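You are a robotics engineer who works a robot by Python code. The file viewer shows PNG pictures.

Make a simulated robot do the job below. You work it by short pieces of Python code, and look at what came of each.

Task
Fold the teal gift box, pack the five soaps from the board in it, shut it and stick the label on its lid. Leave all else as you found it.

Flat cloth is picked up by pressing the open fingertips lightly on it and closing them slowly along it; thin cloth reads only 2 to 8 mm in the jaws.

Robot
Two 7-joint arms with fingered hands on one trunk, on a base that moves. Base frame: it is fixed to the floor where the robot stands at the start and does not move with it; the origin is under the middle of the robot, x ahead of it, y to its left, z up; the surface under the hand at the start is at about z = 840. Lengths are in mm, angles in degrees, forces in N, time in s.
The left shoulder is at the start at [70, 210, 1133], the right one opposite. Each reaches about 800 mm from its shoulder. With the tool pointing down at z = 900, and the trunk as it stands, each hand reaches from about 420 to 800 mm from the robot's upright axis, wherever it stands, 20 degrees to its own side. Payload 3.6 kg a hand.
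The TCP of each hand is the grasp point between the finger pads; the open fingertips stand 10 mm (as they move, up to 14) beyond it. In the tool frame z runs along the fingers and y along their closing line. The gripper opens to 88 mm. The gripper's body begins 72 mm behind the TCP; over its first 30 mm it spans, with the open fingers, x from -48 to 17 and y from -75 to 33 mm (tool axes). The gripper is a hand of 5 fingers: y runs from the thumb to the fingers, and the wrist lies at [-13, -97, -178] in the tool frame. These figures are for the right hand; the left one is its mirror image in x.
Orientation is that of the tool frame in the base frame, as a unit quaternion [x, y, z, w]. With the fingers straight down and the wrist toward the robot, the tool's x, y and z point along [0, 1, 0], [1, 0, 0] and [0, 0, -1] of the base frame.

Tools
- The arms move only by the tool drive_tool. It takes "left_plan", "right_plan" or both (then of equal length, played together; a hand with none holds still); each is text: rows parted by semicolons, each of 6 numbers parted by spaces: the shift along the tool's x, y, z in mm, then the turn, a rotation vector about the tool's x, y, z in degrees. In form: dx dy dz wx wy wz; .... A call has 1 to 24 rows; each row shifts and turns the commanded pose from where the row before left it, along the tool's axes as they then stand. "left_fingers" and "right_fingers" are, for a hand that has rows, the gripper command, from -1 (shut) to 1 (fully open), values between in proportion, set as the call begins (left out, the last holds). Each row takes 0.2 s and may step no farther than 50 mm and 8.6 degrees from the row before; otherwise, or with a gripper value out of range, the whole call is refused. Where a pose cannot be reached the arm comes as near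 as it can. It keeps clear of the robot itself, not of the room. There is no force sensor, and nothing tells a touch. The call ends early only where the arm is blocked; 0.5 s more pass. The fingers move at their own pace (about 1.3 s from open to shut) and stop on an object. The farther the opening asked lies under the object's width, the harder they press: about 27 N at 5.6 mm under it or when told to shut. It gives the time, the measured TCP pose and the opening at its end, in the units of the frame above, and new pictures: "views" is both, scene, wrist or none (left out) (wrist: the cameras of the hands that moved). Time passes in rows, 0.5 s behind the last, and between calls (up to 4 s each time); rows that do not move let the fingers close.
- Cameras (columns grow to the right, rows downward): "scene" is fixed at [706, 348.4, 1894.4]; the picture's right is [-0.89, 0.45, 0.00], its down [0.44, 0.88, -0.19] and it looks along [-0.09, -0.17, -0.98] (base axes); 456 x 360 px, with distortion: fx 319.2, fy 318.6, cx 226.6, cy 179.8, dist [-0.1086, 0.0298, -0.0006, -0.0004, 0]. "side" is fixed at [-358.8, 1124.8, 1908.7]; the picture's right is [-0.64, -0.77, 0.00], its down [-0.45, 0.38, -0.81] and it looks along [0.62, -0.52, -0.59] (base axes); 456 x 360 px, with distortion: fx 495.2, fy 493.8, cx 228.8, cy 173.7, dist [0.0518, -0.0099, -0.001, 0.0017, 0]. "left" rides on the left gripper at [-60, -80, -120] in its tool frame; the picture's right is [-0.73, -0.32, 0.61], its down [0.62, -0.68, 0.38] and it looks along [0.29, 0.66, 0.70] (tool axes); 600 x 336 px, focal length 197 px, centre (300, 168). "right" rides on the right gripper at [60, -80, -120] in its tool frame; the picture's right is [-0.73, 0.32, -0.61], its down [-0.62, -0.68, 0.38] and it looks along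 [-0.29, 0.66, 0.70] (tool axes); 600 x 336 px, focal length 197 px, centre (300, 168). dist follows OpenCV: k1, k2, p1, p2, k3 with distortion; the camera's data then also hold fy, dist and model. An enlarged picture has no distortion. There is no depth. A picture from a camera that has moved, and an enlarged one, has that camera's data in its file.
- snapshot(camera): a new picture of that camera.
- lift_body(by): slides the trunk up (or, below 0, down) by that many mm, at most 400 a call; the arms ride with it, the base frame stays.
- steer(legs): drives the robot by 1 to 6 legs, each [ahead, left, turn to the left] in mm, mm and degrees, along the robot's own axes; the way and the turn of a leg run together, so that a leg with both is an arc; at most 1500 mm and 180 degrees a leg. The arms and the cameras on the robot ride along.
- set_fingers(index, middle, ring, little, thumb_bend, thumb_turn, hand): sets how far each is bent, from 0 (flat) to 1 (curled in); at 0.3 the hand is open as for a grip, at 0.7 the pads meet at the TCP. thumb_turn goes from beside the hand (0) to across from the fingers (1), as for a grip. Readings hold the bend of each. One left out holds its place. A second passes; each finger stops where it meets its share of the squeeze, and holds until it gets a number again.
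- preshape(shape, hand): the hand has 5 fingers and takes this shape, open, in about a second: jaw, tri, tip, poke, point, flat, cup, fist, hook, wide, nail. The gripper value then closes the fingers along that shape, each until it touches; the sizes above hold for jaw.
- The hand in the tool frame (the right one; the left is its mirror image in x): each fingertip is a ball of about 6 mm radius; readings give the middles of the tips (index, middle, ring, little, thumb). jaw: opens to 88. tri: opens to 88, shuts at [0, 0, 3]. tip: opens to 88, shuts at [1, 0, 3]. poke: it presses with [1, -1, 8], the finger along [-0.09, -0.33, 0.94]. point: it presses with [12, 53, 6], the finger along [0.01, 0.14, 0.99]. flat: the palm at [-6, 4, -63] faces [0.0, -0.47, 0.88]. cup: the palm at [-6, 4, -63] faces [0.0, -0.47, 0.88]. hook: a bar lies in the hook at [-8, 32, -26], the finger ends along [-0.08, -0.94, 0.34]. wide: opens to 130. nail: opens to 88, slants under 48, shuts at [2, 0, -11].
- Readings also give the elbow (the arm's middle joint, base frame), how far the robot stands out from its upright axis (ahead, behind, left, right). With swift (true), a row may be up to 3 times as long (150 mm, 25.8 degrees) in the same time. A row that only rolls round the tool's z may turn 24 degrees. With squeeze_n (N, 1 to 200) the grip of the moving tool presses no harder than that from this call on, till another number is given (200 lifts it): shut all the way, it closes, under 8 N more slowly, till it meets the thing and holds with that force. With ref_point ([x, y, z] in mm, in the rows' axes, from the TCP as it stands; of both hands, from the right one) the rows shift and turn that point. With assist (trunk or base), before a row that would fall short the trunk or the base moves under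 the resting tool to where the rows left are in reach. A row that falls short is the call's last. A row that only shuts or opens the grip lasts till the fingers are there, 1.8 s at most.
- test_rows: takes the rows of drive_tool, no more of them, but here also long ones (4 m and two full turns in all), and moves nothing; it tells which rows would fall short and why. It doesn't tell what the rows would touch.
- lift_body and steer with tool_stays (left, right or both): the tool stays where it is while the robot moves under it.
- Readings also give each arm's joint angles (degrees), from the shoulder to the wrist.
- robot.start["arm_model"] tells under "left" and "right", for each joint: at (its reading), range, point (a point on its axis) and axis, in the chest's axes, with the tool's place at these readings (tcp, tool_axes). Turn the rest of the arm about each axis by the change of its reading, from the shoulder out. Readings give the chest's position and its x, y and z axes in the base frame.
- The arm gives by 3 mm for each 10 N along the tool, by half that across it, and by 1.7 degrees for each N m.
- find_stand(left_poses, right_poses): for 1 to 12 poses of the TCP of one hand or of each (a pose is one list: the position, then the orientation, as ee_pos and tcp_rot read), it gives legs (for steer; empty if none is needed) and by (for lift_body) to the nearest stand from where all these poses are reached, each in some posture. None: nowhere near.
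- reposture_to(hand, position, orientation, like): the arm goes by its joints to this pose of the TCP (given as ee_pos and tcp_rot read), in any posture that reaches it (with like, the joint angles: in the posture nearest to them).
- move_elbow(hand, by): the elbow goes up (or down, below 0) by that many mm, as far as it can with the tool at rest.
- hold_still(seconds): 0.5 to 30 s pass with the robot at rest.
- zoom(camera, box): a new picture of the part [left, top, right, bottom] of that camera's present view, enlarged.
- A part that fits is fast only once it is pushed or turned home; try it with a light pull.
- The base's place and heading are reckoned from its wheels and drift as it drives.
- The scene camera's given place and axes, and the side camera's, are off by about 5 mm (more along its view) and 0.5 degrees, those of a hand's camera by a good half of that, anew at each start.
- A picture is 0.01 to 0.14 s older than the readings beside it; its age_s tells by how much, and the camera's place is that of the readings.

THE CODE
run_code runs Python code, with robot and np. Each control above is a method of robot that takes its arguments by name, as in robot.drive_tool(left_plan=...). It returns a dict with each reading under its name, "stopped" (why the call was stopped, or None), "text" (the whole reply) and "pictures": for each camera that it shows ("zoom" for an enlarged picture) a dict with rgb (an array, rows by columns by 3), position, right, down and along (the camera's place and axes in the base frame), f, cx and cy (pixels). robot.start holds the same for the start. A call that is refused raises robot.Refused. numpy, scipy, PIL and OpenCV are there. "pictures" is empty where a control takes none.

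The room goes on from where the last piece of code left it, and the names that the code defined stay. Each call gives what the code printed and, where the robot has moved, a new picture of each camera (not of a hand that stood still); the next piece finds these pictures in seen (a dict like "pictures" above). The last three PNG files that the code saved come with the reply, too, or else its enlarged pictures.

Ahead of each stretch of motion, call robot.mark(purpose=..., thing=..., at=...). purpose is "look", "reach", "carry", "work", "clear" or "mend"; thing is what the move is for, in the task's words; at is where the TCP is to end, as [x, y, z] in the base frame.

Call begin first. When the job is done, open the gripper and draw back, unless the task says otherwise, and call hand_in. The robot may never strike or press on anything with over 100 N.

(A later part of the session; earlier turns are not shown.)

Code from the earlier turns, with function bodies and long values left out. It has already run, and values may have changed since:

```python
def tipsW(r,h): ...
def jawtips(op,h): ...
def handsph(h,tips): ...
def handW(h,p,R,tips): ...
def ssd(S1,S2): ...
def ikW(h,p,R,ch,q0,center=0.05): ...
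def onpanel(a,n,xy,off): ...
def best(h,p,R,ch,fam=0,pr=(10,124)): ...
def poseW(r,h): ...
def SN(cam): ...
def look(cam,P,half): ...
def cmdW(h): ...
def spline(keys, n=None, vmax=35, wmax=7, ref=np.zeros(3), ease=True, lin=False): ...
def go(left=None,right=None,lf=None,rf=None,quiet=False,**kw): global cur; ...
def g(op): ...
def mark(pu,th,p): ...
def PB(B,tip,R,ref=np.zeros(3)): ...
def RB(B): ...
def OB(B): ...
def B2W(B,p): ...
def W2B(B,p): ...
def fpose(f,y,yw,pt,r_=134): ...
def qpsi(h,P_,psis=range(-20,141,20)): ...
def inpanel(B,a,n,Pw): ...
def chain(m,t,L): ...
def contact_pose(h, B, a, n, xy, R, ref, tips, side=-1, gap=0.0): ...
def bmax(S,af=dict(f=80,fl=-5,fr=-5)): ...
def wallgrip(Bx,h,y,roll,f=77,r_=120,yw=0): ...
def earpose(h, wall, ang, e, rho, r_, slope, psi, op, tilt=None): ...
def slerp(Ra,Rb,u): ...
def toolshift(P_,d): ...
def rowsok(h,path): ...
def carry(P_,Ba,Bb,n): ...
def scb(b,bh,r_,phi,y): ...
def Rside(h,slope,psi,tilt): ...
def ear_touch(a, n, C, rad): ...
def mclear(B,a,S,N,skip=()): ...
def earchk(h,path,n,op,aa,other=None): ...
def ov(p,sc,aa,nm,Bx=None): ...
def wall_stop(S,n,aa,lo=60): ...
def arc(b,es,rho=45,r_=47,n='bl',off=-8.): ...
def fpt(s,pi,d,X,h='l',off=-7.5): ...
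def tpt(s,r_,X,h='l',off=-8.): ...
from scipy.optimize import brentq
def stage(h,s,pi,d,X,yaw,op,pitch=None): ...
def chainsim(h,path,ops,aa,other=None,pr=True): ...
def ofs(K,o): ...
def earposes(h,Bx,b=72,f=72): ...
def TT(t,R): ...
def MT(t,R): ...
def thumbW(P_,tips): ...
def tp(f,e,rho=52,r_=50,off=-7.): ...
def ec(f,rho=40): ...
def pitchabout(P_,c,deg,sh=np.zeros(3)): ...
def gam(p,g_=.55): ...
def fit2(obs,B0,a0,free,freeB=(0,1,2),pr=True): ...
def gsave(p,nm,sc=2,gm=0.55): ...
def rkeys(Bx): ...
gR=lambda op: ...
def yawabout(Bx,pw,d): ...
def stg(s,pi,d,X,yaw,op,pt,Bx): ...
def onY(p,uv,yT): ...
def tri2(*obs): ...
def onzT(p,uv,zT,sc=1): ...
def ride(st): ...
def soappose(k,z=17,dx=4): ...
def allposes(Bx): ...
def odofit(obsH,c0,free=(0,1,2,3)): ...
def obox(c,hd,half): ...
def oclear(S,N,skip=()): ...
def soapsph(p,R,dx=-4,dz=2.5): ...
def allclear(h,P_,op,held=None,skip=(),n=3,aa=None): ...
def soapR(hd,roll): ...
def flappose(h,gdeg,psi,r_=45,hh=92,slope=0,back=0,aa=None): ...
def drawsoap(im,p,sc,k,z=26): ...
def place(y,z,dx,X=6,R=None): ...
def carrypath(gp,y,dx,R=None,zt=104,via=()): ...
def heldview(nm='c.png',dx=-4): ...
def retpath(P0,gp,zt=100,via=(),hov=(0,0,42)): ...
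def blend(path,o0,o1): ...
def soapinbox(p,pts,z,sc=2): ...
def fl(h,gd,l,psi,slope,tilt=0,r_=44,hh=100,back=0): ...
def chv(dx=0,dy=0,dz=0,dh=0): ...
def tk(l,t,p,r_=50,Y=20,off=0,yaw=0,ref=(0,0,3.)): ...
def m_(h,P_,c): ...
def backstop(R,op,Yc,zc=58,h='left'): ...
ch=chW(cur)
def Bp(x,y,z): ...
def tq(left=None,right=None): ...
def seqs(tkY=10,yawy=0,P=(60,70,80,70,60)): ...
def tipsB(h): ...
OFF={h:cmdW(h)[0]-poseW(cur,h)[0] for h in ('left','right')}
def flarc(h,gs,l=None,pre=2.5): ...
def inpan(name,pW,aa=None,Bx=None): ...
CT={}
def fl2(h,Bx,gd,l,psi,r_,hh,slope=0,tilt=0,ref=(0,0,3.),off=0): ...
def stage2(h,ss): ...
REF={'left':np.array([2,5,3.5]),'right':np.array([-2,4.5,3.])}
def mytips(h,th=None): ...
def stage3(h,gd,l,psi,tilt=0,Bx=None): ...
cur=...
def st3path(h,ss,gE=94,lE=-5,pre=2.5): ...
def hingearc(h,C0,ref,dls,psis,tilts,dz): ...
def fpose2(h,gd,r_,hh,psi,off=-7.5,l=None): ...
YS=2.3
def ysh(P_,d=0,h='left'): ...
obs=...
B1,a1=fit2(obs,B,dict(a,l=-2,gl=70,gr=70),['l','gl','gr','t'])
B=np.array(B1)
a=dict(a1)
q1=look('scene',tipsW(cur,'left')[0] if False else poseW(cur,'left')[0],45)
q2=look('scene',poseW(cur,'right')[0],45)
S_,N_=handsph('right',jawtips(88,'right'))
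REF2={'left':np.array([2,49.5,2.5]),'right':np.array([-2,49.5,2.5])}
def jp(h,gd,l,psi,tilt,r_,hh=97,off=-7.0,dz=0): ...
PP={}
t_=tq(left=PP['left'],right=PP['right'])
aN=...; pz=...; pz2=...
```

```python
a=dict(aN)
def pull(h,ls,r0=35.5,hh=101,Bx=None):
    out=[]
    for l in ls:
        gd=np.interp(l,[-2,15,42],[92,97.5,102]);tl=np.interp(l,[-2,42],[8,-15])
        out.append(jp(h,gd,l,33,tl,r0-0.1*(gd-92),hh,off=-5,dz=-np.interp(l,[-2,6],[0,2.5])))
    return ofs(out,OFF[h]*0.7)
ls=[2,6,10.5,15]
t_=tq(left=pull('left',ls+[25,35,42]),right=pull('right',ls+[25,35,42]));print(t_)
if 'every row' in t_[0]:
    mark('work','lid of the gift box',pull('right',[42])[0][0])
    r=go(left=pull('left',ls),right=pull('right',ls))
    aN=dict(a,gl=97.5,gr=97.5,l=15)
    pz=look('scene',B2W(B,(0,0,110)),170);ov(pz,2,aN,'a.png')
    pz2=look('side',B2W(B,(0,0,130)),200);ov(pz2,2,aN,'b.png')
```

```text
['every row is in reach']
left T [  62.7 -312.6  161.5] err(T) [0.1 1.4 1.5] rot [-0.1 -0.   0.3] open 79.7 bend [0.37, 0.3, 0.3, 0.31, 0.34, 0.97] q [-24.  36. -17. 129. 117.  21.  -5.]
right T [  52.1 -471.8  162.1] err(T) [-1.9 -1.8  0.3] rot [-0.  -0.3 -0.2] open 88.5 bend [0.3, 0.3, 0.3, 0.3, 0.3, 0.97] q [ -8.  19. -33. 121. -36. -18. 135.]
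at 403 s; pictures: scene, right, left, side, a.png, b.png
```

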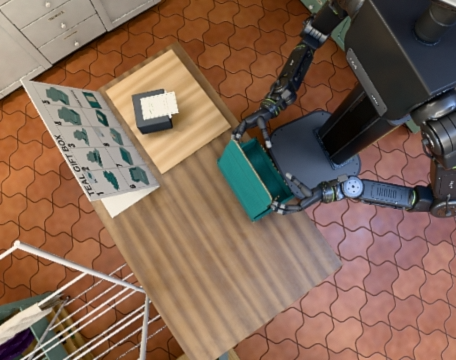

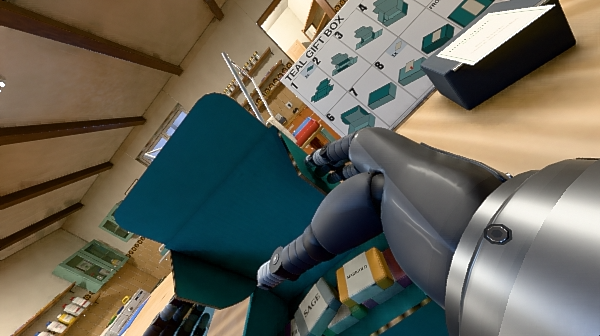

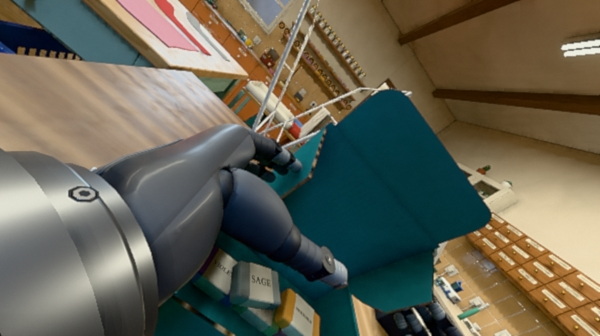

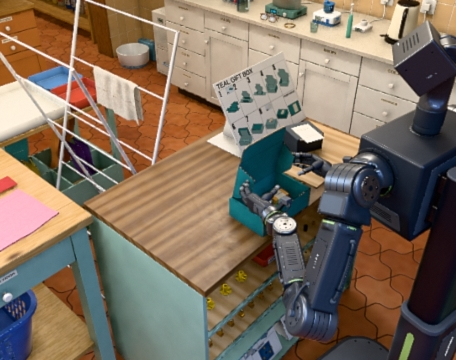

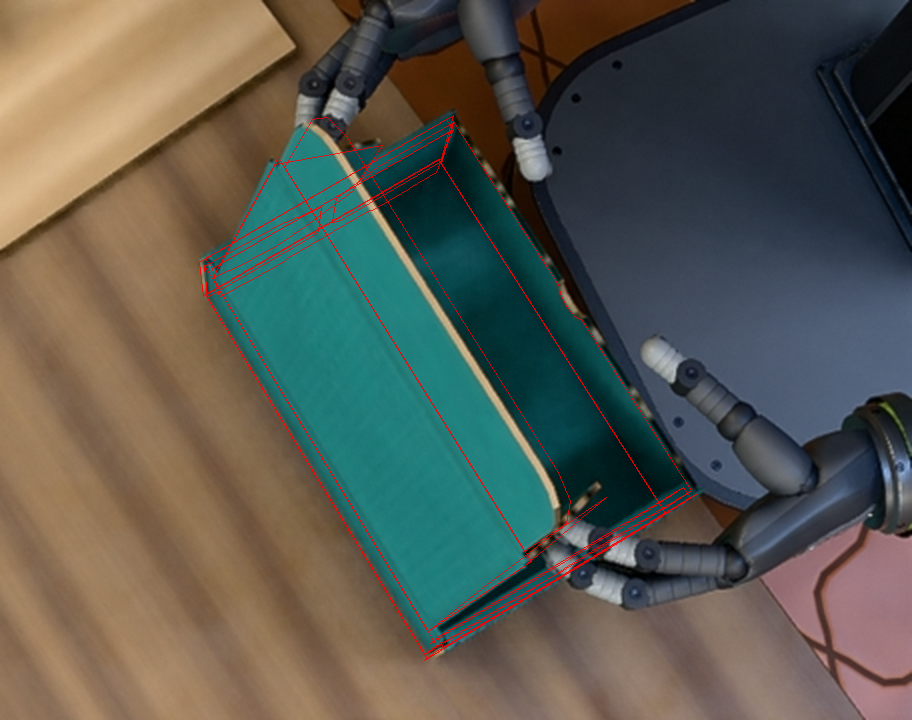

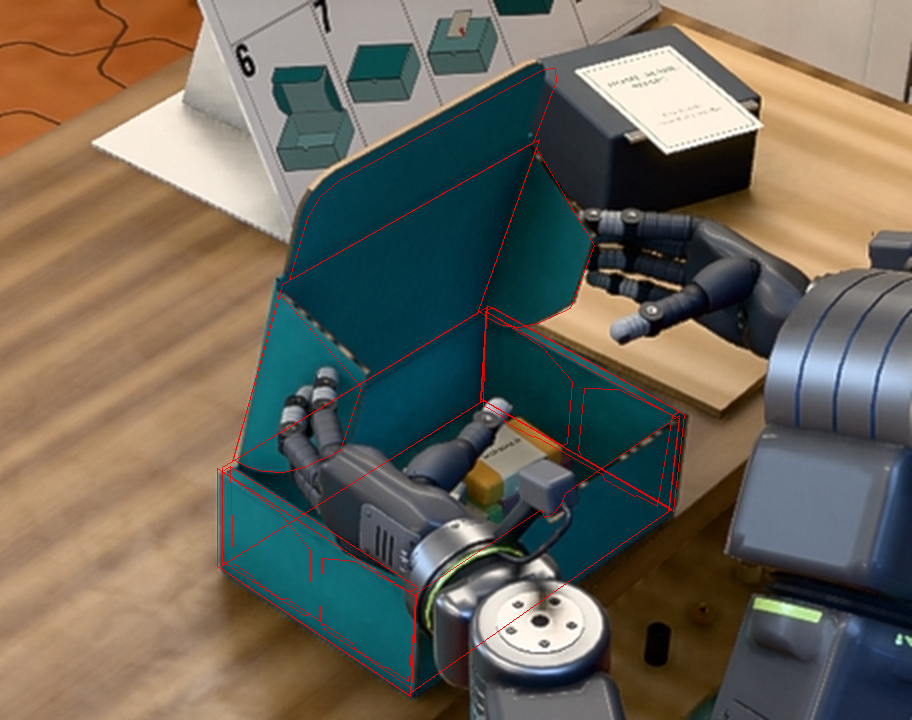

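```python
print(np.round(cur['left_fingertips']).tolist(),np.round(cur['right_fingertips']).tolist())
ls=[20,25,30,34.5,38.5,42]
pL=pull('left',ls);pR=pull('right',ls)
pL=[(p_+RB(B)@np.array([0,3.0*(i+1)/len(ls),0]),R_) for i,(p_,R_) in enumerate(pL)]
t_=tq(left=pL,right=pR);print(t_)
if 'every row' in t_[0]:
    r=go(left=pL,right=pR)
    aN=dict(a,gl=103,gr=98,l=41)
    pz=look('scene',B2W(B,(-20,0,110)),190);ov(pz,2,aN,'a.png')
    pz2=look('side',B2W(B,(-20,0,120)),200);ov(pz2,2,aN,'b.png')
    pR_=SN('right');ov(pR_,2,aN,'c.png')
```

```text
[[-6.0, 42.0, 4.0], [10.0, 49.0, 4.0], [23.0, 50.0, 1.0], [36.0, 47.0, -16.0], [-0.0, -50.0, 1.0]] [[5.0, 50.0, 2.0], [-9.0, 50.0, 3.0], [-23.0, 51.0, -1.0], [-36.0, 48.0, -16.0], [0.0, -50.0, 1.0]]
['every row is in reach']
left T [  31.4 -311.   113.8] err(T) [1.  0.7 0.9] rot [ 0.1  0.3 -0.1] open 82.7 bend [0.3, 0.3, 0.3, 0.31, 0.34, 0.97] q [-21.  40. -32. 113.  62.  40.  44.]
right T [  20.9 -464.3  115.5] err(T) [-1.2  1.   0.8] rot [-0.2 -0.   0.3] open 87.3 bend [0.31, 0.3, 0.3, 0.3, 0.3, 0.97] q [-23.  -4. -14. 107. -47.  24. 124.]
at 407 s; pictures: scene, right, left, side, a.png, b.png, c.png
```

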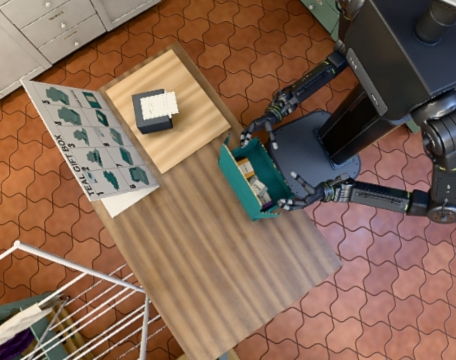

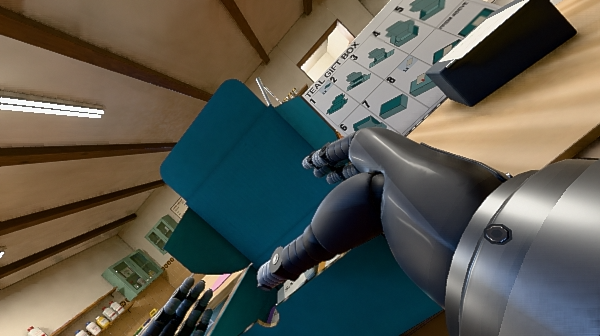

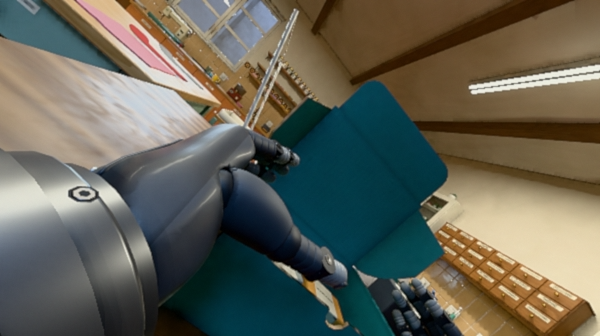

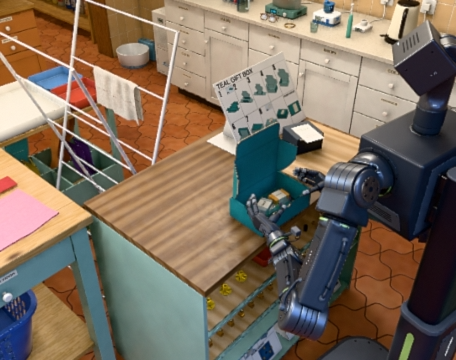

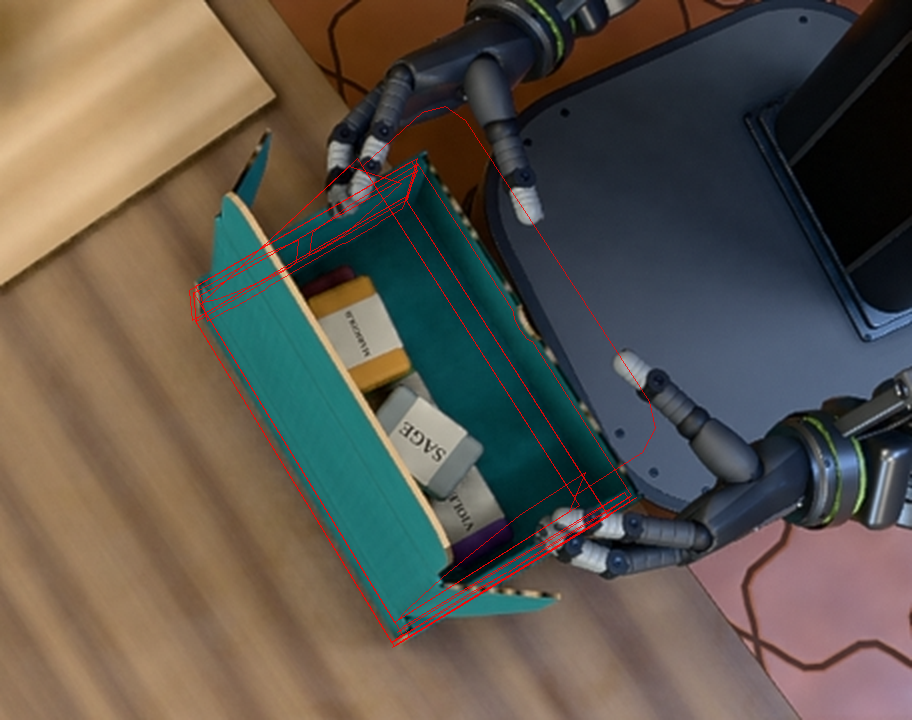

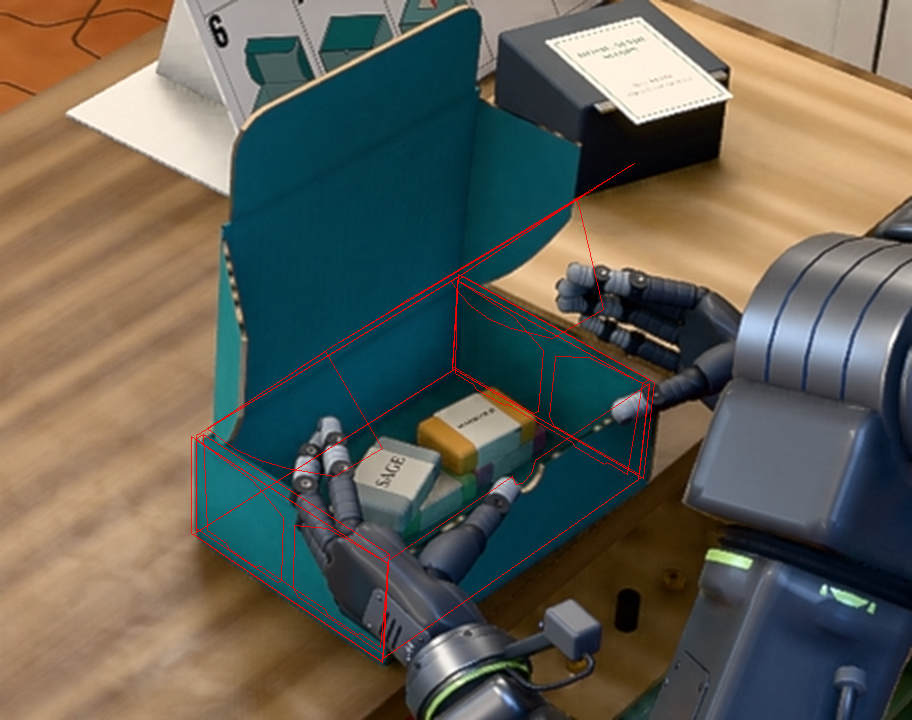

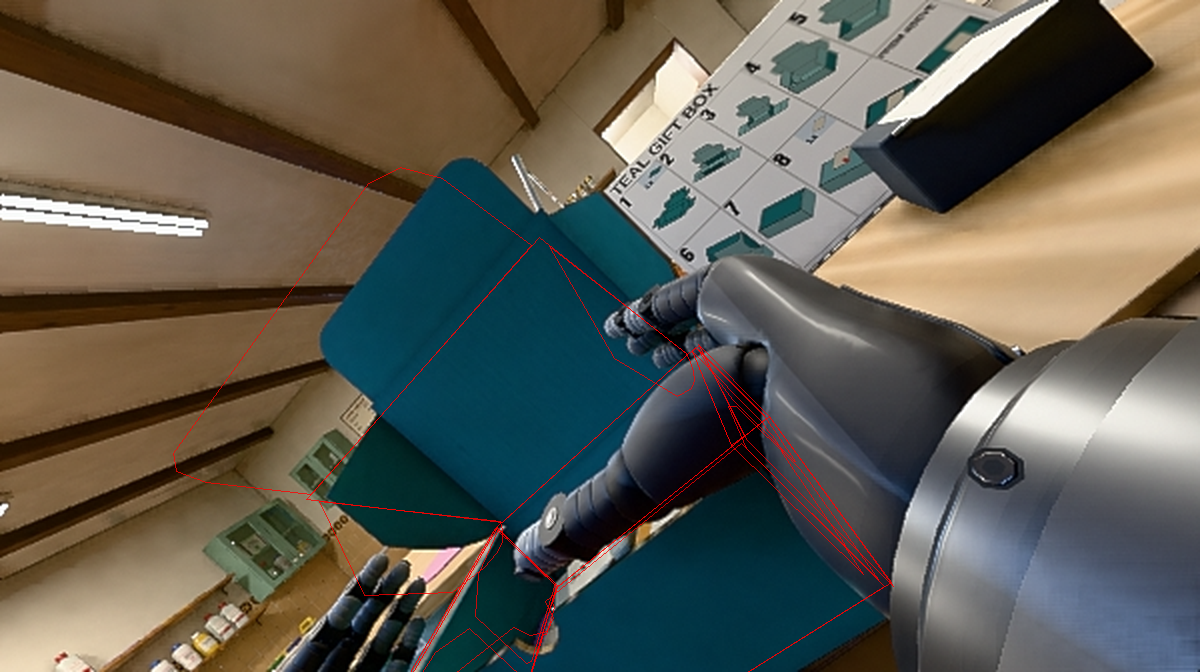

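```python
obs=[(pz,2,'sl',(75.5,185.5),(393,648)),(pz,2,'sl',(-75.5,185.5),(638,499)),(pz,2,'sr',(-75.5,-185.5),(426,153)),(pz,2,'gr',(262,-164.5),(267,131)),(pz,2,'gl',(262,164.5),(559,597)),(pz,2,'t',(351,-92),(230,195)),(pz,2,'t',(351,92),(451,560)),
(pz2,2,'l',(291,103),(223,226)),(pz2,2,'l',(291,-103),(478,89)),(pz2,2,'sr',(-75.5,-185.5),(657,385)),(pz2,2,'gl',(262,164.5),(238,313)),(pz2,2,'sl',(75.5,113.5),(194,534)),(pz2,2,'gr',(262,-164.5),(579,145))]
B1,a1=fit2(obs,B,dict(a,l=3,gl=53,gr=53),['l','gl','gr','t'])
B=np.array(B1);a=dict(a1)
def corner(h,gd,l,slope,psi,tilt,op,hh=104,r_=None,offT=-7.5,offI=-7.0,Bx=None):
    """thumb on the flap, index behind the lid (r_ None: both touch)"""
    Bx=B if Bx is None else Bx
    T_=np.array(jawtips(op,h));R=Rside(h,slope,psi,tilt);sg=1 if h=='left' else -1
    aa=dict(a,l=l);aa['g'+h[0]]=gd
    def P(r):
        pt=onpanel(aa,'g'+h[0],(146+hh,sg*(103+r)),offT);return PB(Bx,pt,R,T_[4])
    def f(r):
        P_=P(r);return max(inpan('l',P_[0]+P_[1]@T_[i],aa,Bx)[2] for i in (0,1))-offI
    if r_ is None: r_=brentq(f,-20,110)
    P_=P(r_);return P_,r_,inpan('l',P_[0]+P_[1]@T_[0],aa,Bx)
def clr(h,P_,op,aa,skip=('Ttip','Itip','Mtip')):
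    S,N=handW(h,*P_,jawtips(op,h));N=list(N);ids=[i for i,n in enumerate(N) if n not in skip]
    c=sorted(mclear(B,aa,S[ids],[N[i] for i in ids])+oclear(S,N,()))[0];return (round(c[0]),c[1])
for slope,psi,t0,t1,op in ((45,-30,0,-35,48),(30,-30,0,-35,48),(30,-25,0,-35,44),(35,-20,0,-35,42),(45,-20,0,-35,42),(30,-35,0,-35,52),(20,-30,0,-35,48),(30,-25,10,-25,44)):
    print(slope,psi,t0,t1,op)
    for h in ('left','right'):
        out=[]
        for gd,l,tl in ((93,3,t0),(93,23,(t0+t1)/2),(93,43,t1)):
            P_,r_,I_=corner(h,gd,l,slope,psi,tl,op)
            out.append((round(r_),(I_[:2]-[146,0]).round(0).tolist(),clr(h,P_,op,dict(a,gl=gd,gr=gd,l=l)),round(best(h,*P_,ch)[0])))
        print('   ',h,out)
```

```text
B [  85.5 -391.4   -4.3] {'l': np.float64(3.9), 'gl': np.float64(58.1), 'gr': np.float64(55.5), 't': np.float64(-1.4)} res mm [ 7.2  0.6  3.   0.9  2.   1.2  4.9  1.2  1.6  0.7 14.5  0.6  0.4]
45 -30 0 -35 48
    left [(43, [105.0, 75.0], (6, 'gl:Tmid'), 39), (43, [102.0, 75.0], (6, 'gl:Tmid'), 32), (43, [100.0, 75.0], (6, 'gl:Tmid'), 25)]
    right [(43, [105.0, -75.0], (6, 'gr:Tmid'), 44), (43, [102.0, -75.0], (6, 'gr:Tmid'), 40), (43, [100.0, -75.0], (6, 'gr:Tmid'), 31)]
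30 -30 0 -35 48
    left [(43, [105.0, 76.0], (7, 'l:Rtip'), 30), (43, [103.0, 76.0], (6, 'l:Rtip'), 37), (43, [101.0, 76.0], (5, 'l:Rtip'), 37)]
    right [(43, [105.0, -76.0], (7, 'l:Rtip'), 35), (43, [103.0, -76.0], (6, 'l:Rtip'), 44), (43, [101.0, -76.0], (5, 'l:Rtip'), 42)]
30 -25 0 -35 44
    left [(42, [105.0, 82.0], (6, 'l:Rtip'), 34), (42, [103.0, 82.0], (4, 'l:Rtip'), 40), (42, [101.0, 82.0], (4, 'l:Rtip'), 35)]
    right [(42, [105.0, -82.0], (6, 'l:Rtip'), 40), (42, [103.0, -82.0], (4, 'l:Rtip'), 46), (42, [101.0, -82.0], (4, 'l:Rtip'), 40)]
35 -20 0 -35 42
    left [(42, [105.0, 87.0], (5, 'gl:Rtip'), 42), (42, [103.0, 87.0], (4, 'gl:Rtip'), 34), (42, [101.0, 87.0], (3, 'gl:Rtip'), 30)]
    right [(42, [105.0, -87.0], (5, 'gr:Rtip'), 49), (42, [103.0, -87.0], (4, 'gr:Rtip'), 39), (42, [101.0, -87.0], (3, 'gr:Rtip'), 35)]
45 -20 0 -35 42
    left [(42, [105.0, 86.0], (7, 'gl:Rtip'), 40), (42, [102.0, 86.0], (6, 'gl:Rtip'), 27), (42, [100.0, 86.0], (5, 'gl:Rtip'), 23)]
    right [(42, [105.0, -86.0], (7, 'gr:Rtip'), 48), (42, [102.0, -86.0], (6, 'gr:Rtip'), 34), (42, [100.0, -86.0], (5, 'gr:Rtip'), 28)]
30 -35 0 -35 52
    left [(43, [105.0, 69.0], (8, 'gl:Tmid'), 25), (43, [103.0, 69.0], (7, 'l:Rtip'), 35), (43, [101.0, 69.0], (6, 'l:Rtip'), 38)]
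    right [(43, [105.0, -69.0], (8, 'gr:Tmid'), 30), (43, [103.0, -69.0], (7, 'l:Rtip'), 41), (43, [101.0, -69.0], (6, 'l:Rtip'), 44)]
20 -30 0 -35 48
    left [(44, [106.0, 76.0], (5, 'l:Rtip'), 24), (44, [104.0, 76.0], (3, 'l:Rtip'), 29), (44, [101.0, 76.0], (2, 'l:Rtip'), 32)]
    right [(44, [106.0, -76.0], (5, 'l:Rtip'), 30), (44, [104.0, -76.0], (3, 'l:Rtip'), 37), (44, [101.0, -76.0], (2, 'l:Rtip'), 39)]
30 -25 10 -25 44
    left [(42, [97.0, 82.0], (1, 'l:Rtip'), 30), (41, [95.0, 82.0], (1, 'l:Rtip'), 39), (40, [93.0, 82.0], (0, 'l:Rtip'), 37)]
    right [(42, [97.0, -82.0], (1, 'l:Rtip'), 35), (41, [95.0, -82.0], (1, 'l:Rtip'), 46), (40, [93.0, -82.0], (0, 'l:Rtip'), 42)]
at 407 s; pictures: none, as the robot has not moved
```

```python
SL_,PS_,OP_=40,-30,48
def cpose(h,gd,l,tilt,r_=None,**k):
    P_,r2,I_=corner(h,gd,l,SL_,PS_,tilt,OP_,r_=r_,**k);return (P_[0]+RB(B)@np.array([0,-YS*0.6,0]),P_[1])
PP={}
for h in ('left','right'):
    sg=1 if h=='left' else -1
    c0=cmdW(h);e=cpose(h,42,a['l'],0,r_=47);b0=W2B(B,c0[0]);be=W2B(B,e[0]);print(h,b0.round(0),be.round(0))
    keys=[c0,(Bp(b0[0],b0[1]+sg*48,b0[2]+28),slerp(c0[1],e[1],0.22)),(Bp(-5,sg*182,170),slerp(c0[1],e[1],0.6)),(Bp(52,sg*178,184),slerp(c0[1],e[1],0.93)),e]
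    PP[h]=spline(keys,n=12)
    for i,P_ in enumerate(PP[h]): print('  ',W2B(B,P_[0]).round(0),[(round(c[0]),)+tuple(c[1:]) for c in allclear(h,P_,max(48,88-10*(i+1)),None,n=2)],round(best(h,*P_,ch)[0]))
    for gd,r_ in ((56,46),(68,45),(80,44),(93,None)):
        P_=cpose(h,gd,a['l'],0,r_=r_);aa=dict(a,gl=gd,gr=gd)
        print('  ',gd,W2B(B,P_[0]).round(0),clr(h,P_,48,aa,skip=('Ttip',)),inpan('l',P_[0]+P_[1]@np.array(jawtips(48,h))[0]).round(0))
ext=lambda h:[cpose(h,68,a['l'],0,r_=45),cpose(h,93,a['l'],0),cpose(h,93,23,-17),cpose(h,93,45,-37)]
print(tq(left=PP['left']+ext('left'),right=PP['right']+ext('right')))
```

```text
left [-61.  75. 113.] [ 68. 128. 177.]
   [-62.  92. 123.] [(20, 'pl:Ltip'), (20, 'sl:Ltip')] 27
   [-62. 110. 134.] [(30, 'gl:Mmid'), (38, 'pl:Ltip')] 25
   [-60. 128. 143.] [(31, 'gl:Mmid'), (54, 'sl:Ttip')] 23
   [-51. 148. 152.] [(32, 'gl:Mtip'), (66, 'sl:Ttip')] 25
   [-35. 167. 159.] [(30, 'gl:Itip'), (84, 'pl:Ttip')] 28
   [-16. 180. 166.] [(32, 'gl:Itip'), (83, 'l:Itip')] 33
   [  1. 182. 172.] [(33, 'gl:Itip'), (73, 'l:Itip')] 37
   [ 18. 180. 178.] [(37, 'gl:Itip'), (62, 'l:Itip')] 35
   [ 35. 179. 182.] [(42, 'gl:Itip'), (54, 'l:Itip')] 31
   [ 50. 178. 184.] [(46, 'gl:Itip'), (51, 'l:Itip')] 29
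   [ 61. 161. 182.] [(35, 'gl:Ttip'), (36, 'l:Itip')] 28
   [ 68. 128. 177.] [(11, 'gl:Ttip'), (17, 'l:Itip')] 30
   56 [ 60. 120. 176.] (9, 'l:Itip') [250. 100. -16.]
   68 [ 55. 111. 176.] (4, 'l:Itip') [250.  92. -11.]
   80 [ 52. 103. 176.] (1, 'l:Itip') [250.  84.  -8.]
   93 [ 51.  93. 176.] (0, 'l:Itip') [250.  74.  -7.]
right [-58. -78. 115.] [  68. -130.  177.]
   [-58. -96. 125.] [(24, 'pr:Ltip'), (24, 'sr:Ltip')] 33
   [ -58. -114.  135.] [(27, 'gr:Mmid'), (41, 'pr:Ltip')] 29
   [ -57. -130.  145.] [(29, 'gr:Mmid'), (55, 'sr:Ttip')] 26
   [ -49. -148.  153.] [(30, 'gr:Mmid'), (68, 'sr:Ttip')] 26
   [ -34. -166.  160.] [(28, 'gr:Itip'), (84, 'pr:Ttip')] 29
   [ -16. -179.  166.] [(29, 'gr:Itip'), (82, 'l:Itip')] 33
   [   0. -182.  172.] [(30, 'gr:Itip'), (73, 'l:Itip')] 38
   [  19. -182.  177.] [(36, 'gr:Itip'), (63, 'l:Itip')] 44
   [  36. -181.  182.] [(42, 'gr:Itip'), (56, 'l:Itip')] 40
   [  50. -179.  184.] [(44, 'gr:Ttip'), (52, 'l:Itip')] 36
   [  60. -163.  182.] [(33, 'gr:Ttip'), (37, 'l:Itip')] 33
   [  68. -130.  177.] [(11, 'gr:Ttip'), (18, 'l:Itip')] 36
   56 [  60. -122.  176.] (9, 'gr:Itip') [ 250. -103.  -16.]
   68 [  55. -114.  176.] (4, 'l:Itip') [250. -95. -11.]
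   80 [  52. -105.  176.] (1, 'l:Itip') [250. -86.  -8.]
   93 [ 51. -96. 176.] (0, 'l:Itip') [250. -77.  -7.]
['every row is in reach']
at 407 s; pictures: scene, side
```

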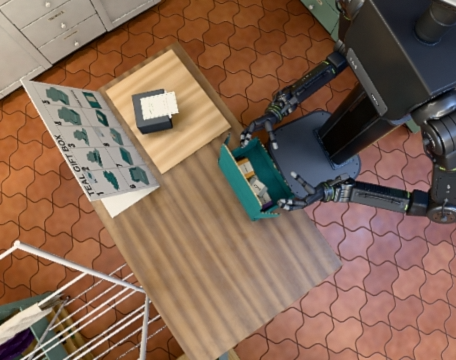

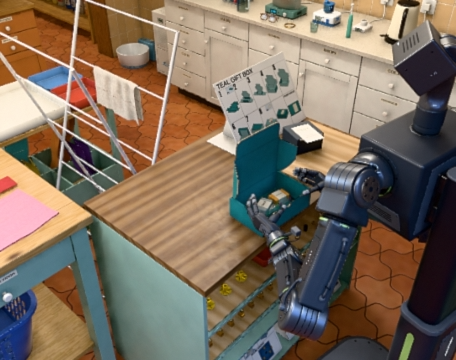

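```python
mark('mend','lid flaps of the gift box',PP['right'][-1][0])
r=go(left=blend(PP['left'],0*OFF['left'],OFF['left']*0.7),right=blend(PP['right'],0*OFF['left'],OFF['right']*0.7),lf=g(48),rf=gR(48))
for h in ('left','right'): print(h,tipsB(h).round(1).tolist(),np.round(cur[h+'_fingertips']).tolist())
print(np.round(jawtips(48,'right')).tolist())
pz=look('scene',B2W(B,(30,0,130)),190);ov(pz,2,a,'a.png')
pz2=look('side',B2W(B,(30,0,130)),200);ov(pz2,2,a,'b.png')
```

```text
left T [ 163.1 -268.1  178.6] err(T) [0.4 1.4 2.7] rot [0.3 0.1 0.1] open 48.9 bend [0.48, 0.48, 0.48, 0.48, 0.47, 1.0] q [ 56.  63. -64.  88. -51.  51. 173.]
right T [ 144.7 -526.2  176.3] err(T) [-0.1 -0.3 -1.5] rot [ 0.  -0.1  0.2] open 47.4 bend [0.48, 0.48, 0.48, 0.48, 0.49, 1.0] q [  83.   39. -101.   81.  -33.   38.  166.]
left [[91.8, 108.4, 180.1], [95.4, 117.0, 169.5], [101.1, 126.5, 160.7], [110.8, 140.0, 157.4], [39.9, 142.6, 177.4]] [[-5.0, 31.0, 3.0], [9.0, 30.0, 3.0], [23.0, 30.0, 0.0], [36.0, 31.0, -10.0], [-0.0, -31.0, 2.0]]
right [[92.3, -110.0, 178.5], [97.1, -118.3, 167.6], [103.1, -127.3, 159.2], [112.6, -140.8, 154.9], [42.3, -144.3, 175.0]] [[5.0, 30.0, 3.0], [-9.0, 30.0, 3.0], [-23.0, 31.0, -0.0], [-36.0, 32.0, -10.0], [-0.0, -30.0, 2.0]]
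[[5.0, 29.0, 2.0], [-9.0, 30.0, 3.0], [-23.0, 30.0, 0.0], [-36.0, 30.0, -13.0], [0.0, -30.0, 2.0]]
at 410 s; pictures: scene, right, left, side, a.png, b.png
```

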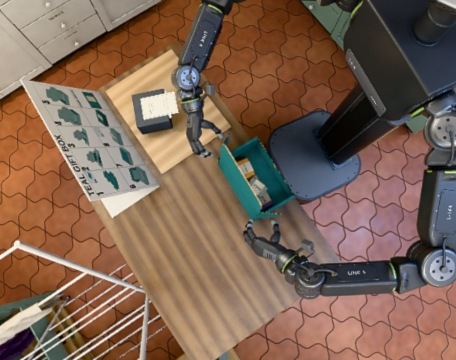

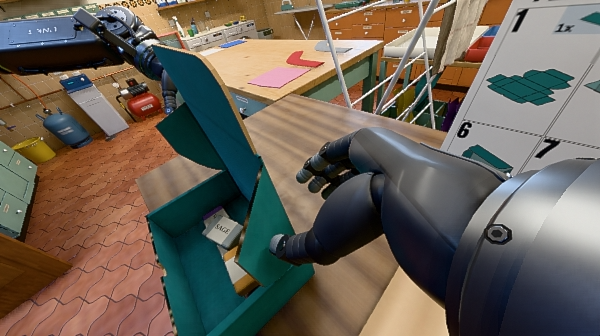

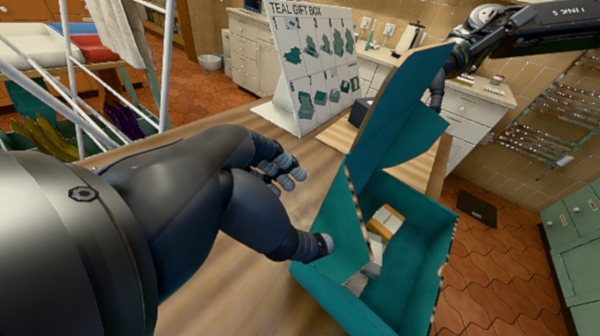

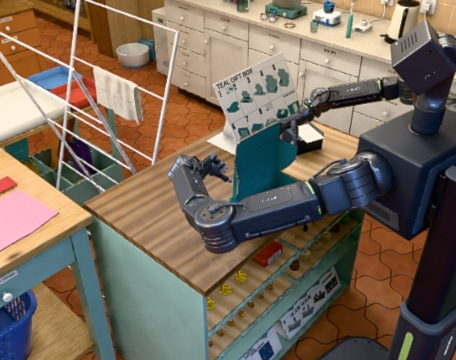

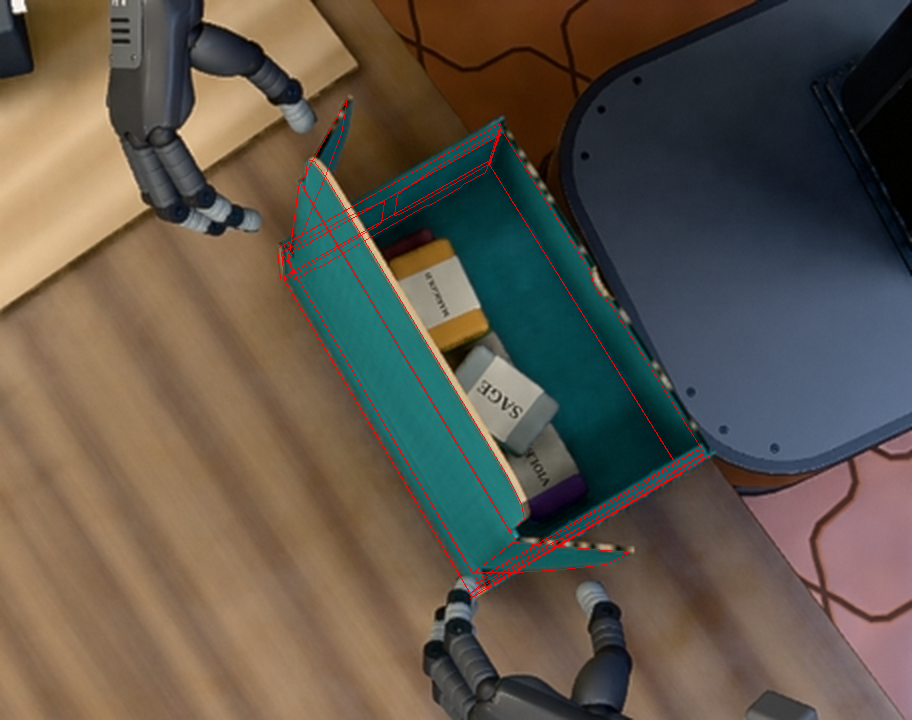

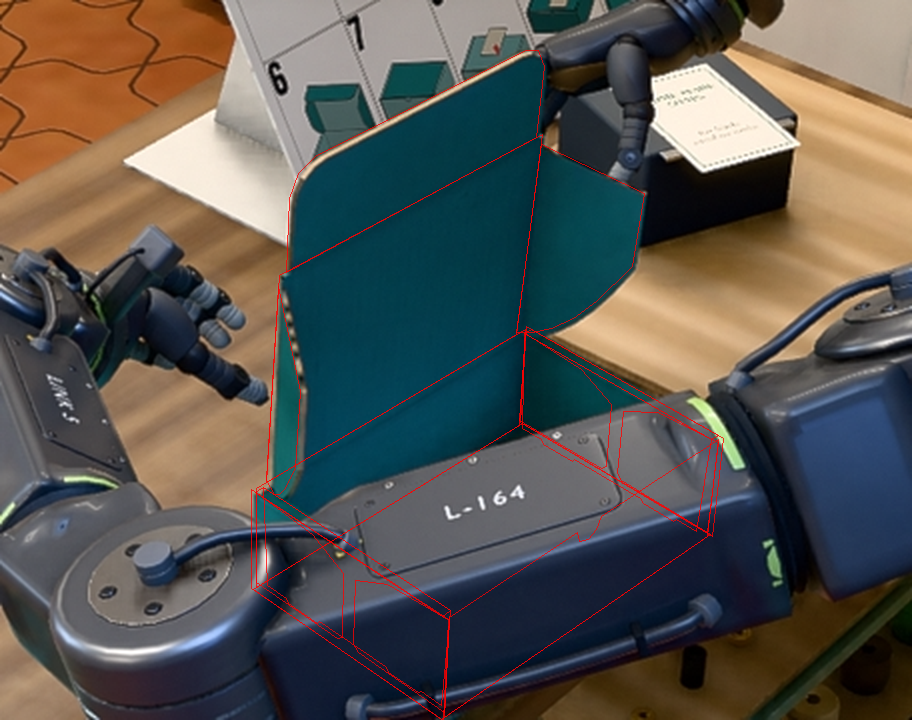

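```python
def press(h): return ofs([cpose(h,gd,a['l'],0,r_=r_,offT=o_) for gd,r_,o_ in ((54,46.5,-7.5),(65,45.5,-7),(76,44.5,-6),(86,43.5,-5.5),(93,43,-5.5))],OFF[h]*0.7)
def pull2(h,ls,t1=-35): return ofs([cpose(h,93,l,np.interp(l,[a['l'],45],[0,t1]),offT=-5.5) for l in ls],OFF[h]*0.7)
for t1 in (-35,-25,-15):
    print(t1,tq(left=press('left')+pull2('left',(10,17,24,31,38,45),t1),right=press('right')+pull2('right',(10,17,24,31,38,45),t1)))
for h in ('left','right'):
    q=np.array(cur[h+'_joint angles'])
    for P_ in press(h)[-1:]+pull2(h,(17,31,45)):
        o=ikW(h,P_[0],P_[1],ch,q);q=np.array(o[0]) if isinstance(o,tuple) else o
        print(h,o if not isinstance(o,tuple) else [np.round(x,0) for x in o])
```

```text
-35 ['every row is in reach']
-25 ['every row is in reach']
-15 ['every row is in reach']
left [array([ 75.,  64., -92.,  95., -40.,  38., 169.]), np.float64(0.0), np.float64(0.0), np.float64(3.0), array([[ 142.,  287., 1242.],
       [ 144.,  355., 1242.],
       [ 186.,  436., 1231.],
       [ 308.,  612., 1199.],
       [ 398.,  586., 1171.],
       [ 557.,  479., 1120.],
       [ 571.,  434., 1092.]])]
left [array([ 73.,  70., -95., 104., -37.,  27., 157.]), np.float64(0.0), np.float64(0.0), np.float64(15.0), array([[ 142.,  287., 1242.],
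       [ 144.,  355., 1242.],
       [ 178.,  440., 1233.],
       [ 282.,  627., 1201.],
       [ 368.,  595., 1168.],
       [ 515.,  476., 1107.],
       [ 535.,  432., 1081.]])]
left [array([ 64.,  74., -90., 112., -28.,  17., 134.]), np.float64(0.0), np.float64(0.0), np.float64(32.0), array([[ 142.,  287., 1242.],
       [ 144.,  355., 1242.],
       [ 171.,  442., 1231.],
       [ 257.,  637., 1193.],
       [ 338.,  600., 1152.],
       [ 474.,  474., 1084.],
       [ 499.,  430., 1062.]])]
left [array([ 39.,  75., -70., 115., -10.,  12., 100.]), np.float64(0.0), np.float64(0.0), np.float64(29.0), array([[ 142.,  287., 1242.],
       [ 144.,  355., 1242.],
       [ 163.,  443., 1223.],
       [ 230.,  641., 1166.],
       [ 308.,  602., 1122.],
       [ 440.,  472., 1052.],
       [ 469.,  428., 1036.]])]
right [array([  90.,   36., -112.,   86.,  -23.,   29.,  164.]), np.float64(0.0), np.float64(0.0), np.float64(8.0), array([[ 131.,    2., 1241.],
       [ 129.,  -66., 1241.],
       [ 202., -122., 1241.],
       [ 388., -231., 1229.],
       [ 468., -187., 1195.],
       [ 592.,  -51., 1122.],
       [ 600.,   -4., 1093.]])]
right [array([  91.,   40., -116.,   97.,  -15.,   17.,  146.]), np.float64(0.0), np.float64(0.0), np.float64(26.0), array([[ 131.,    2., 1241.],
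       [ 129.,  -66., 1241.],
       [ 197., -127., 1243.],
       [ 374., -252., 1233.],
       [ 446., -200., 1193.],
       [ 549.,  -53., 1109.],
       [ 564.,   -6., 1083.]])]
right [array([  84.,   45., -111.,  105.,   -9.,    7.,  124.]), np.float64(0.0), np.float64(0.0), np.float64(36.0), array([[ 131.,    2., 1241.],
       [ 129.,  -66., 1241.],
       [ 191., -133., 1235.],
       [ 354., -273., 1206.],
       [ 420., -214., 1164.],
       [ 509.,  -56., 1085.],
       [ 528.,   -9., 1064.]])]
right [array([ 68.,  50., -98., 109.,  -9.,   2., 103.]), np.float64(0.0), np.float64(0.0), np.float64(35.0), array([[ 131.,    2., 1241.],
       [ 129.,  -66., 1241.],
       [ 181., -138., 1219.],
       [ 323., -288., 1153.],
       [ 387., -225., 1114.],
       [ 475.,  -58., 1054.],
       [ 498.,  -11., 1037.]])]
at 410 s; pictures: scene, side
```

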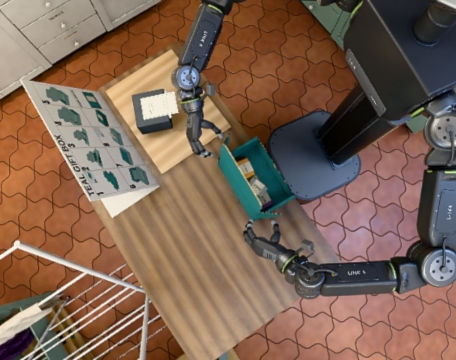

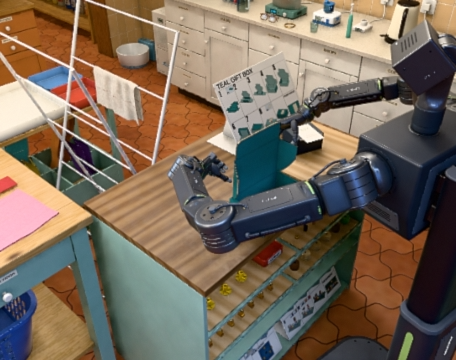

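```python
mark('work','lid flaps of the gift box',press('right')[-1][0])
r=go(left=press('left'),right=press('right'))
aN=dict(a,gl=93,gr=93)
for h in ('left','right'): print(h,tipsB(h).round(1).tolist(),np.round(cur[h+'_fingertips']).tolist())
pz=look('scene',B2W(B,(30,0,130)),170);ov(pz,2,aN,'a.png')
pL_=SN('left');ov(pL_,2,aN,'b.png');pR_=SN('right');ov(pR_,2,aN,'c.png')
```

```text
left T [ 144.3 -304.2  174.8] err(T) [1.5 0.6 0. ] rot [0.3 0.  0.2] open 47.9 bend [0.48, 0.48, 0.48, 0.48, 0.5, 1.0] q [ 70.  64. -84.  96. -45.  40. 174.]
right T [ 128.9 -488.1  175.9] err(T) [-1.4 -0.1 -0.7] rot [ 0.3 -0.1  0.2] open 48.0 bend [0.48, 0.48, 0.48, 0.48, 0.49, 1.0] q [  89.   37. -111.   87.  -25.   29.  165.]
left [[75.7, 71.0, 176.4], [79.3, 79.6, 165.8], [85.0, 89.0, 156.9], [94.6, 102.6, 153.6], [24.7, 106.1, 173.1]] [[-5.0, 31.0, 3.0], [9.0, 30.0, 3.0], [23.0, 30.0, 0.0], [36.0, 31.0, -10.0], [1.0, -31.0, 2.0]]
right [[73.7, -73.2, 178.2], [78.4, -81.4, 167.3], [84.5, -90.4, 158.8], [94.0, -103.9, 154.4], [22.8, -108.5, 173.9]] [[5.0, 30.0, 3.0], [-9.0, 30.0, 3.0], [-23.0, 31.0, -0.0], [-36.0, 32.0, -10.0], [-1.0, -32.0, 2.0]]
at 412 s; pictures: scene, right, left, side, a.png, b.png, c.png
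```

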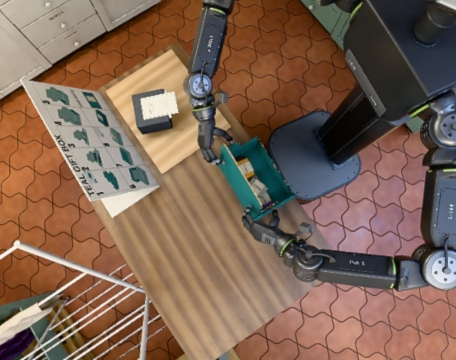

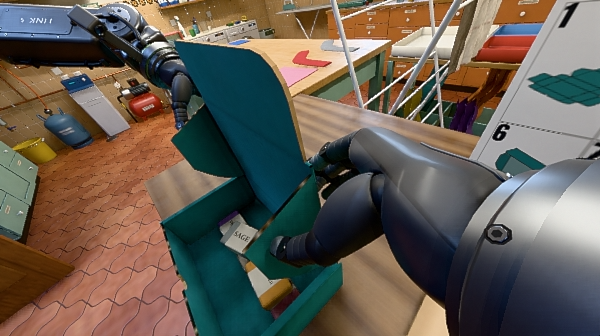

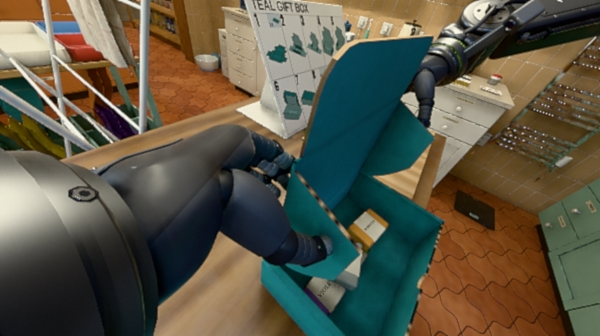

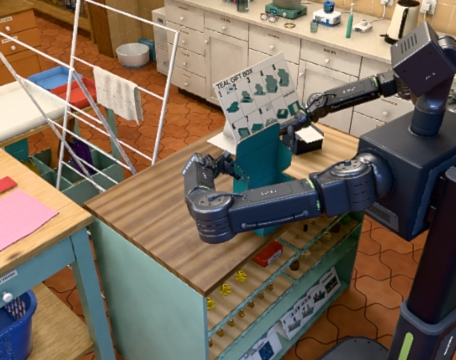

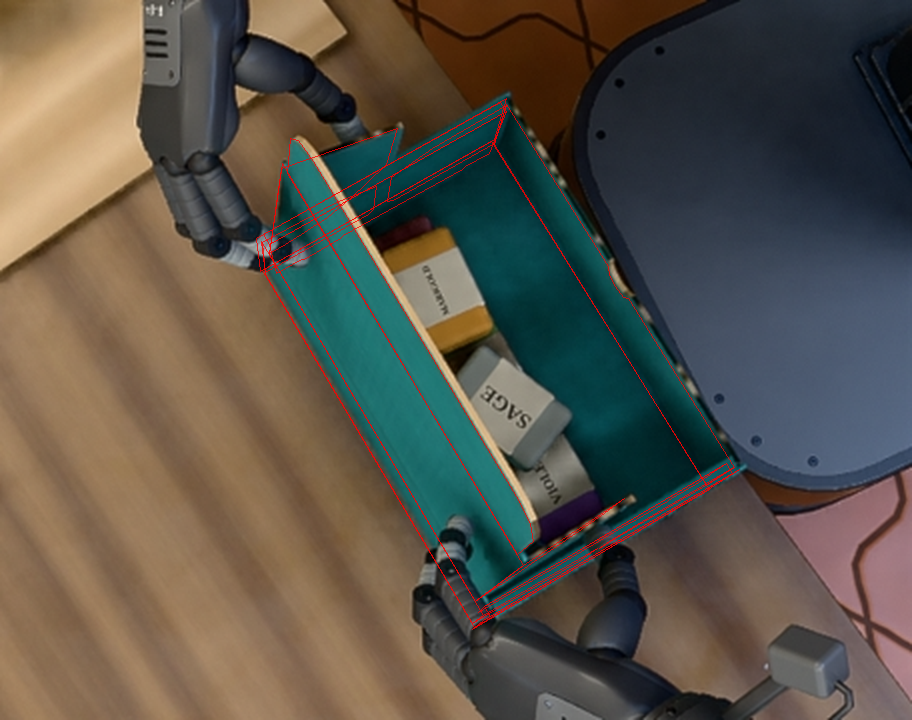

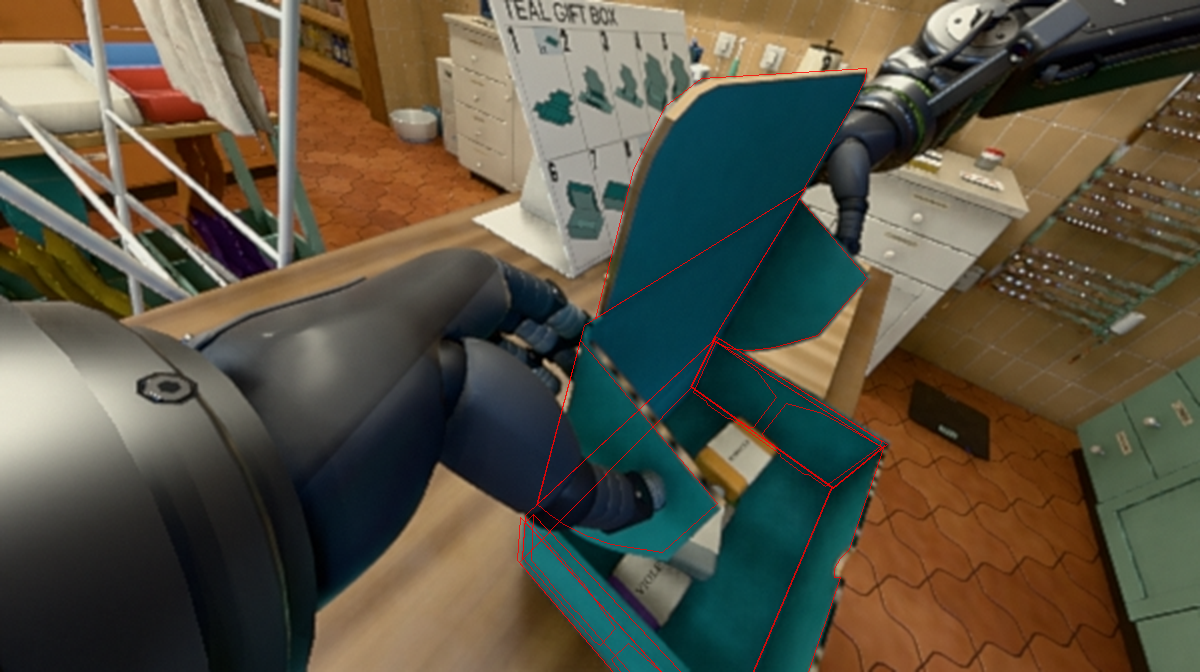

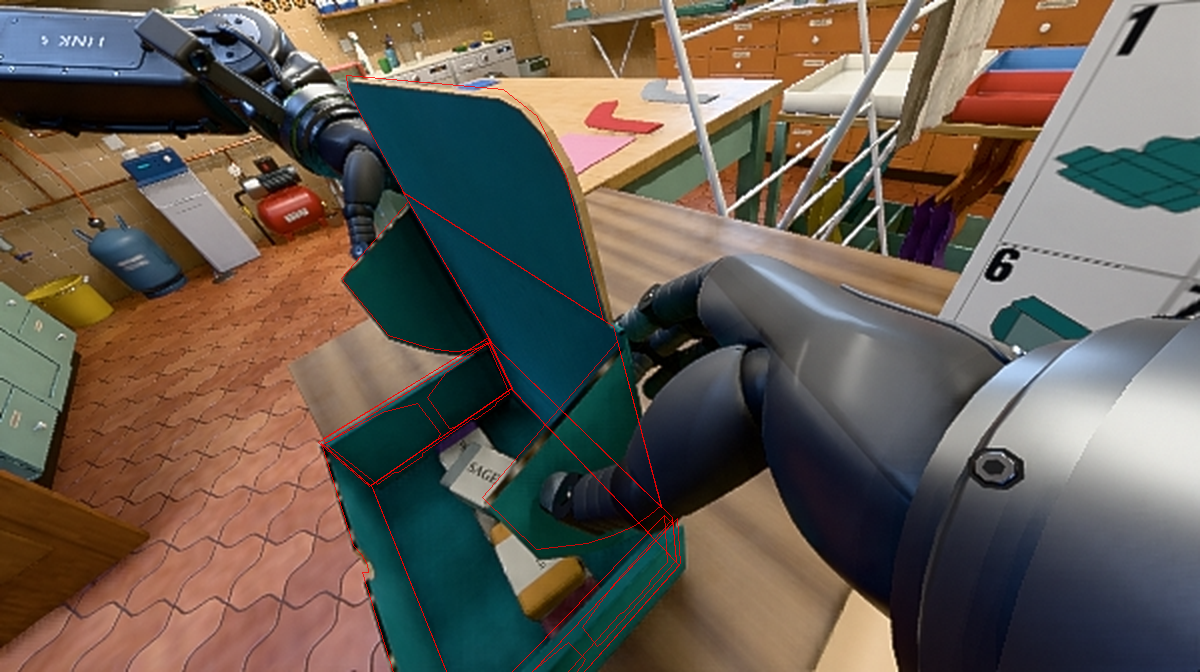

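```python
a=dict(aN);LA=a['l']
def pull2(h,ls,t1=-35): return ofs([cpose(h,93,l,np.interp(l,[LA,45,56],[0,t1,t1-8]),offT=-5.5) for l in ls],OFF[h]*0.7+[0,0,-1.5])
mark('work','lid of the gift box',pull2('right',[54])[0][0])
ls=(9,14,19,24)
r=go(left=pull2('left',ls),right=pull2('right',ls))
aN=dict(a,l=24)
pz=look('scene',B2W(B,(0,0,120)),170);ov(pz,2,aN,'a.png')
pL_=SN('left');ov(pL_,2,aN,'b.png');pR_=SN('right');ov(pR_,2,aN,'c.png')
```

```text
left T [ 110.5 -301.4  157.2] err(T) [ 0.7  0.9 -0.7] rot [ 0.2 -0.1  0.2] open 47.6 bend [0.48, 0.48, 0.48, 0.48, 0.49, 1.0] q [ 59.  72. -80. 109. -44.  23. 155.]
right T [  95.2 -486.5  159.1] err(T) [-2.2 -0.9 -0.6] rot [-0.1  0.1  0.2] open 48.7 bend [0.47, 0.48, 0.48, 0.48, 0.47, 1.0] q [  86.   44. -111.  102.  -25.   12.  146.]
at 413 s; pictures: scene, right, left, side, a.png, b.png, c.png
```

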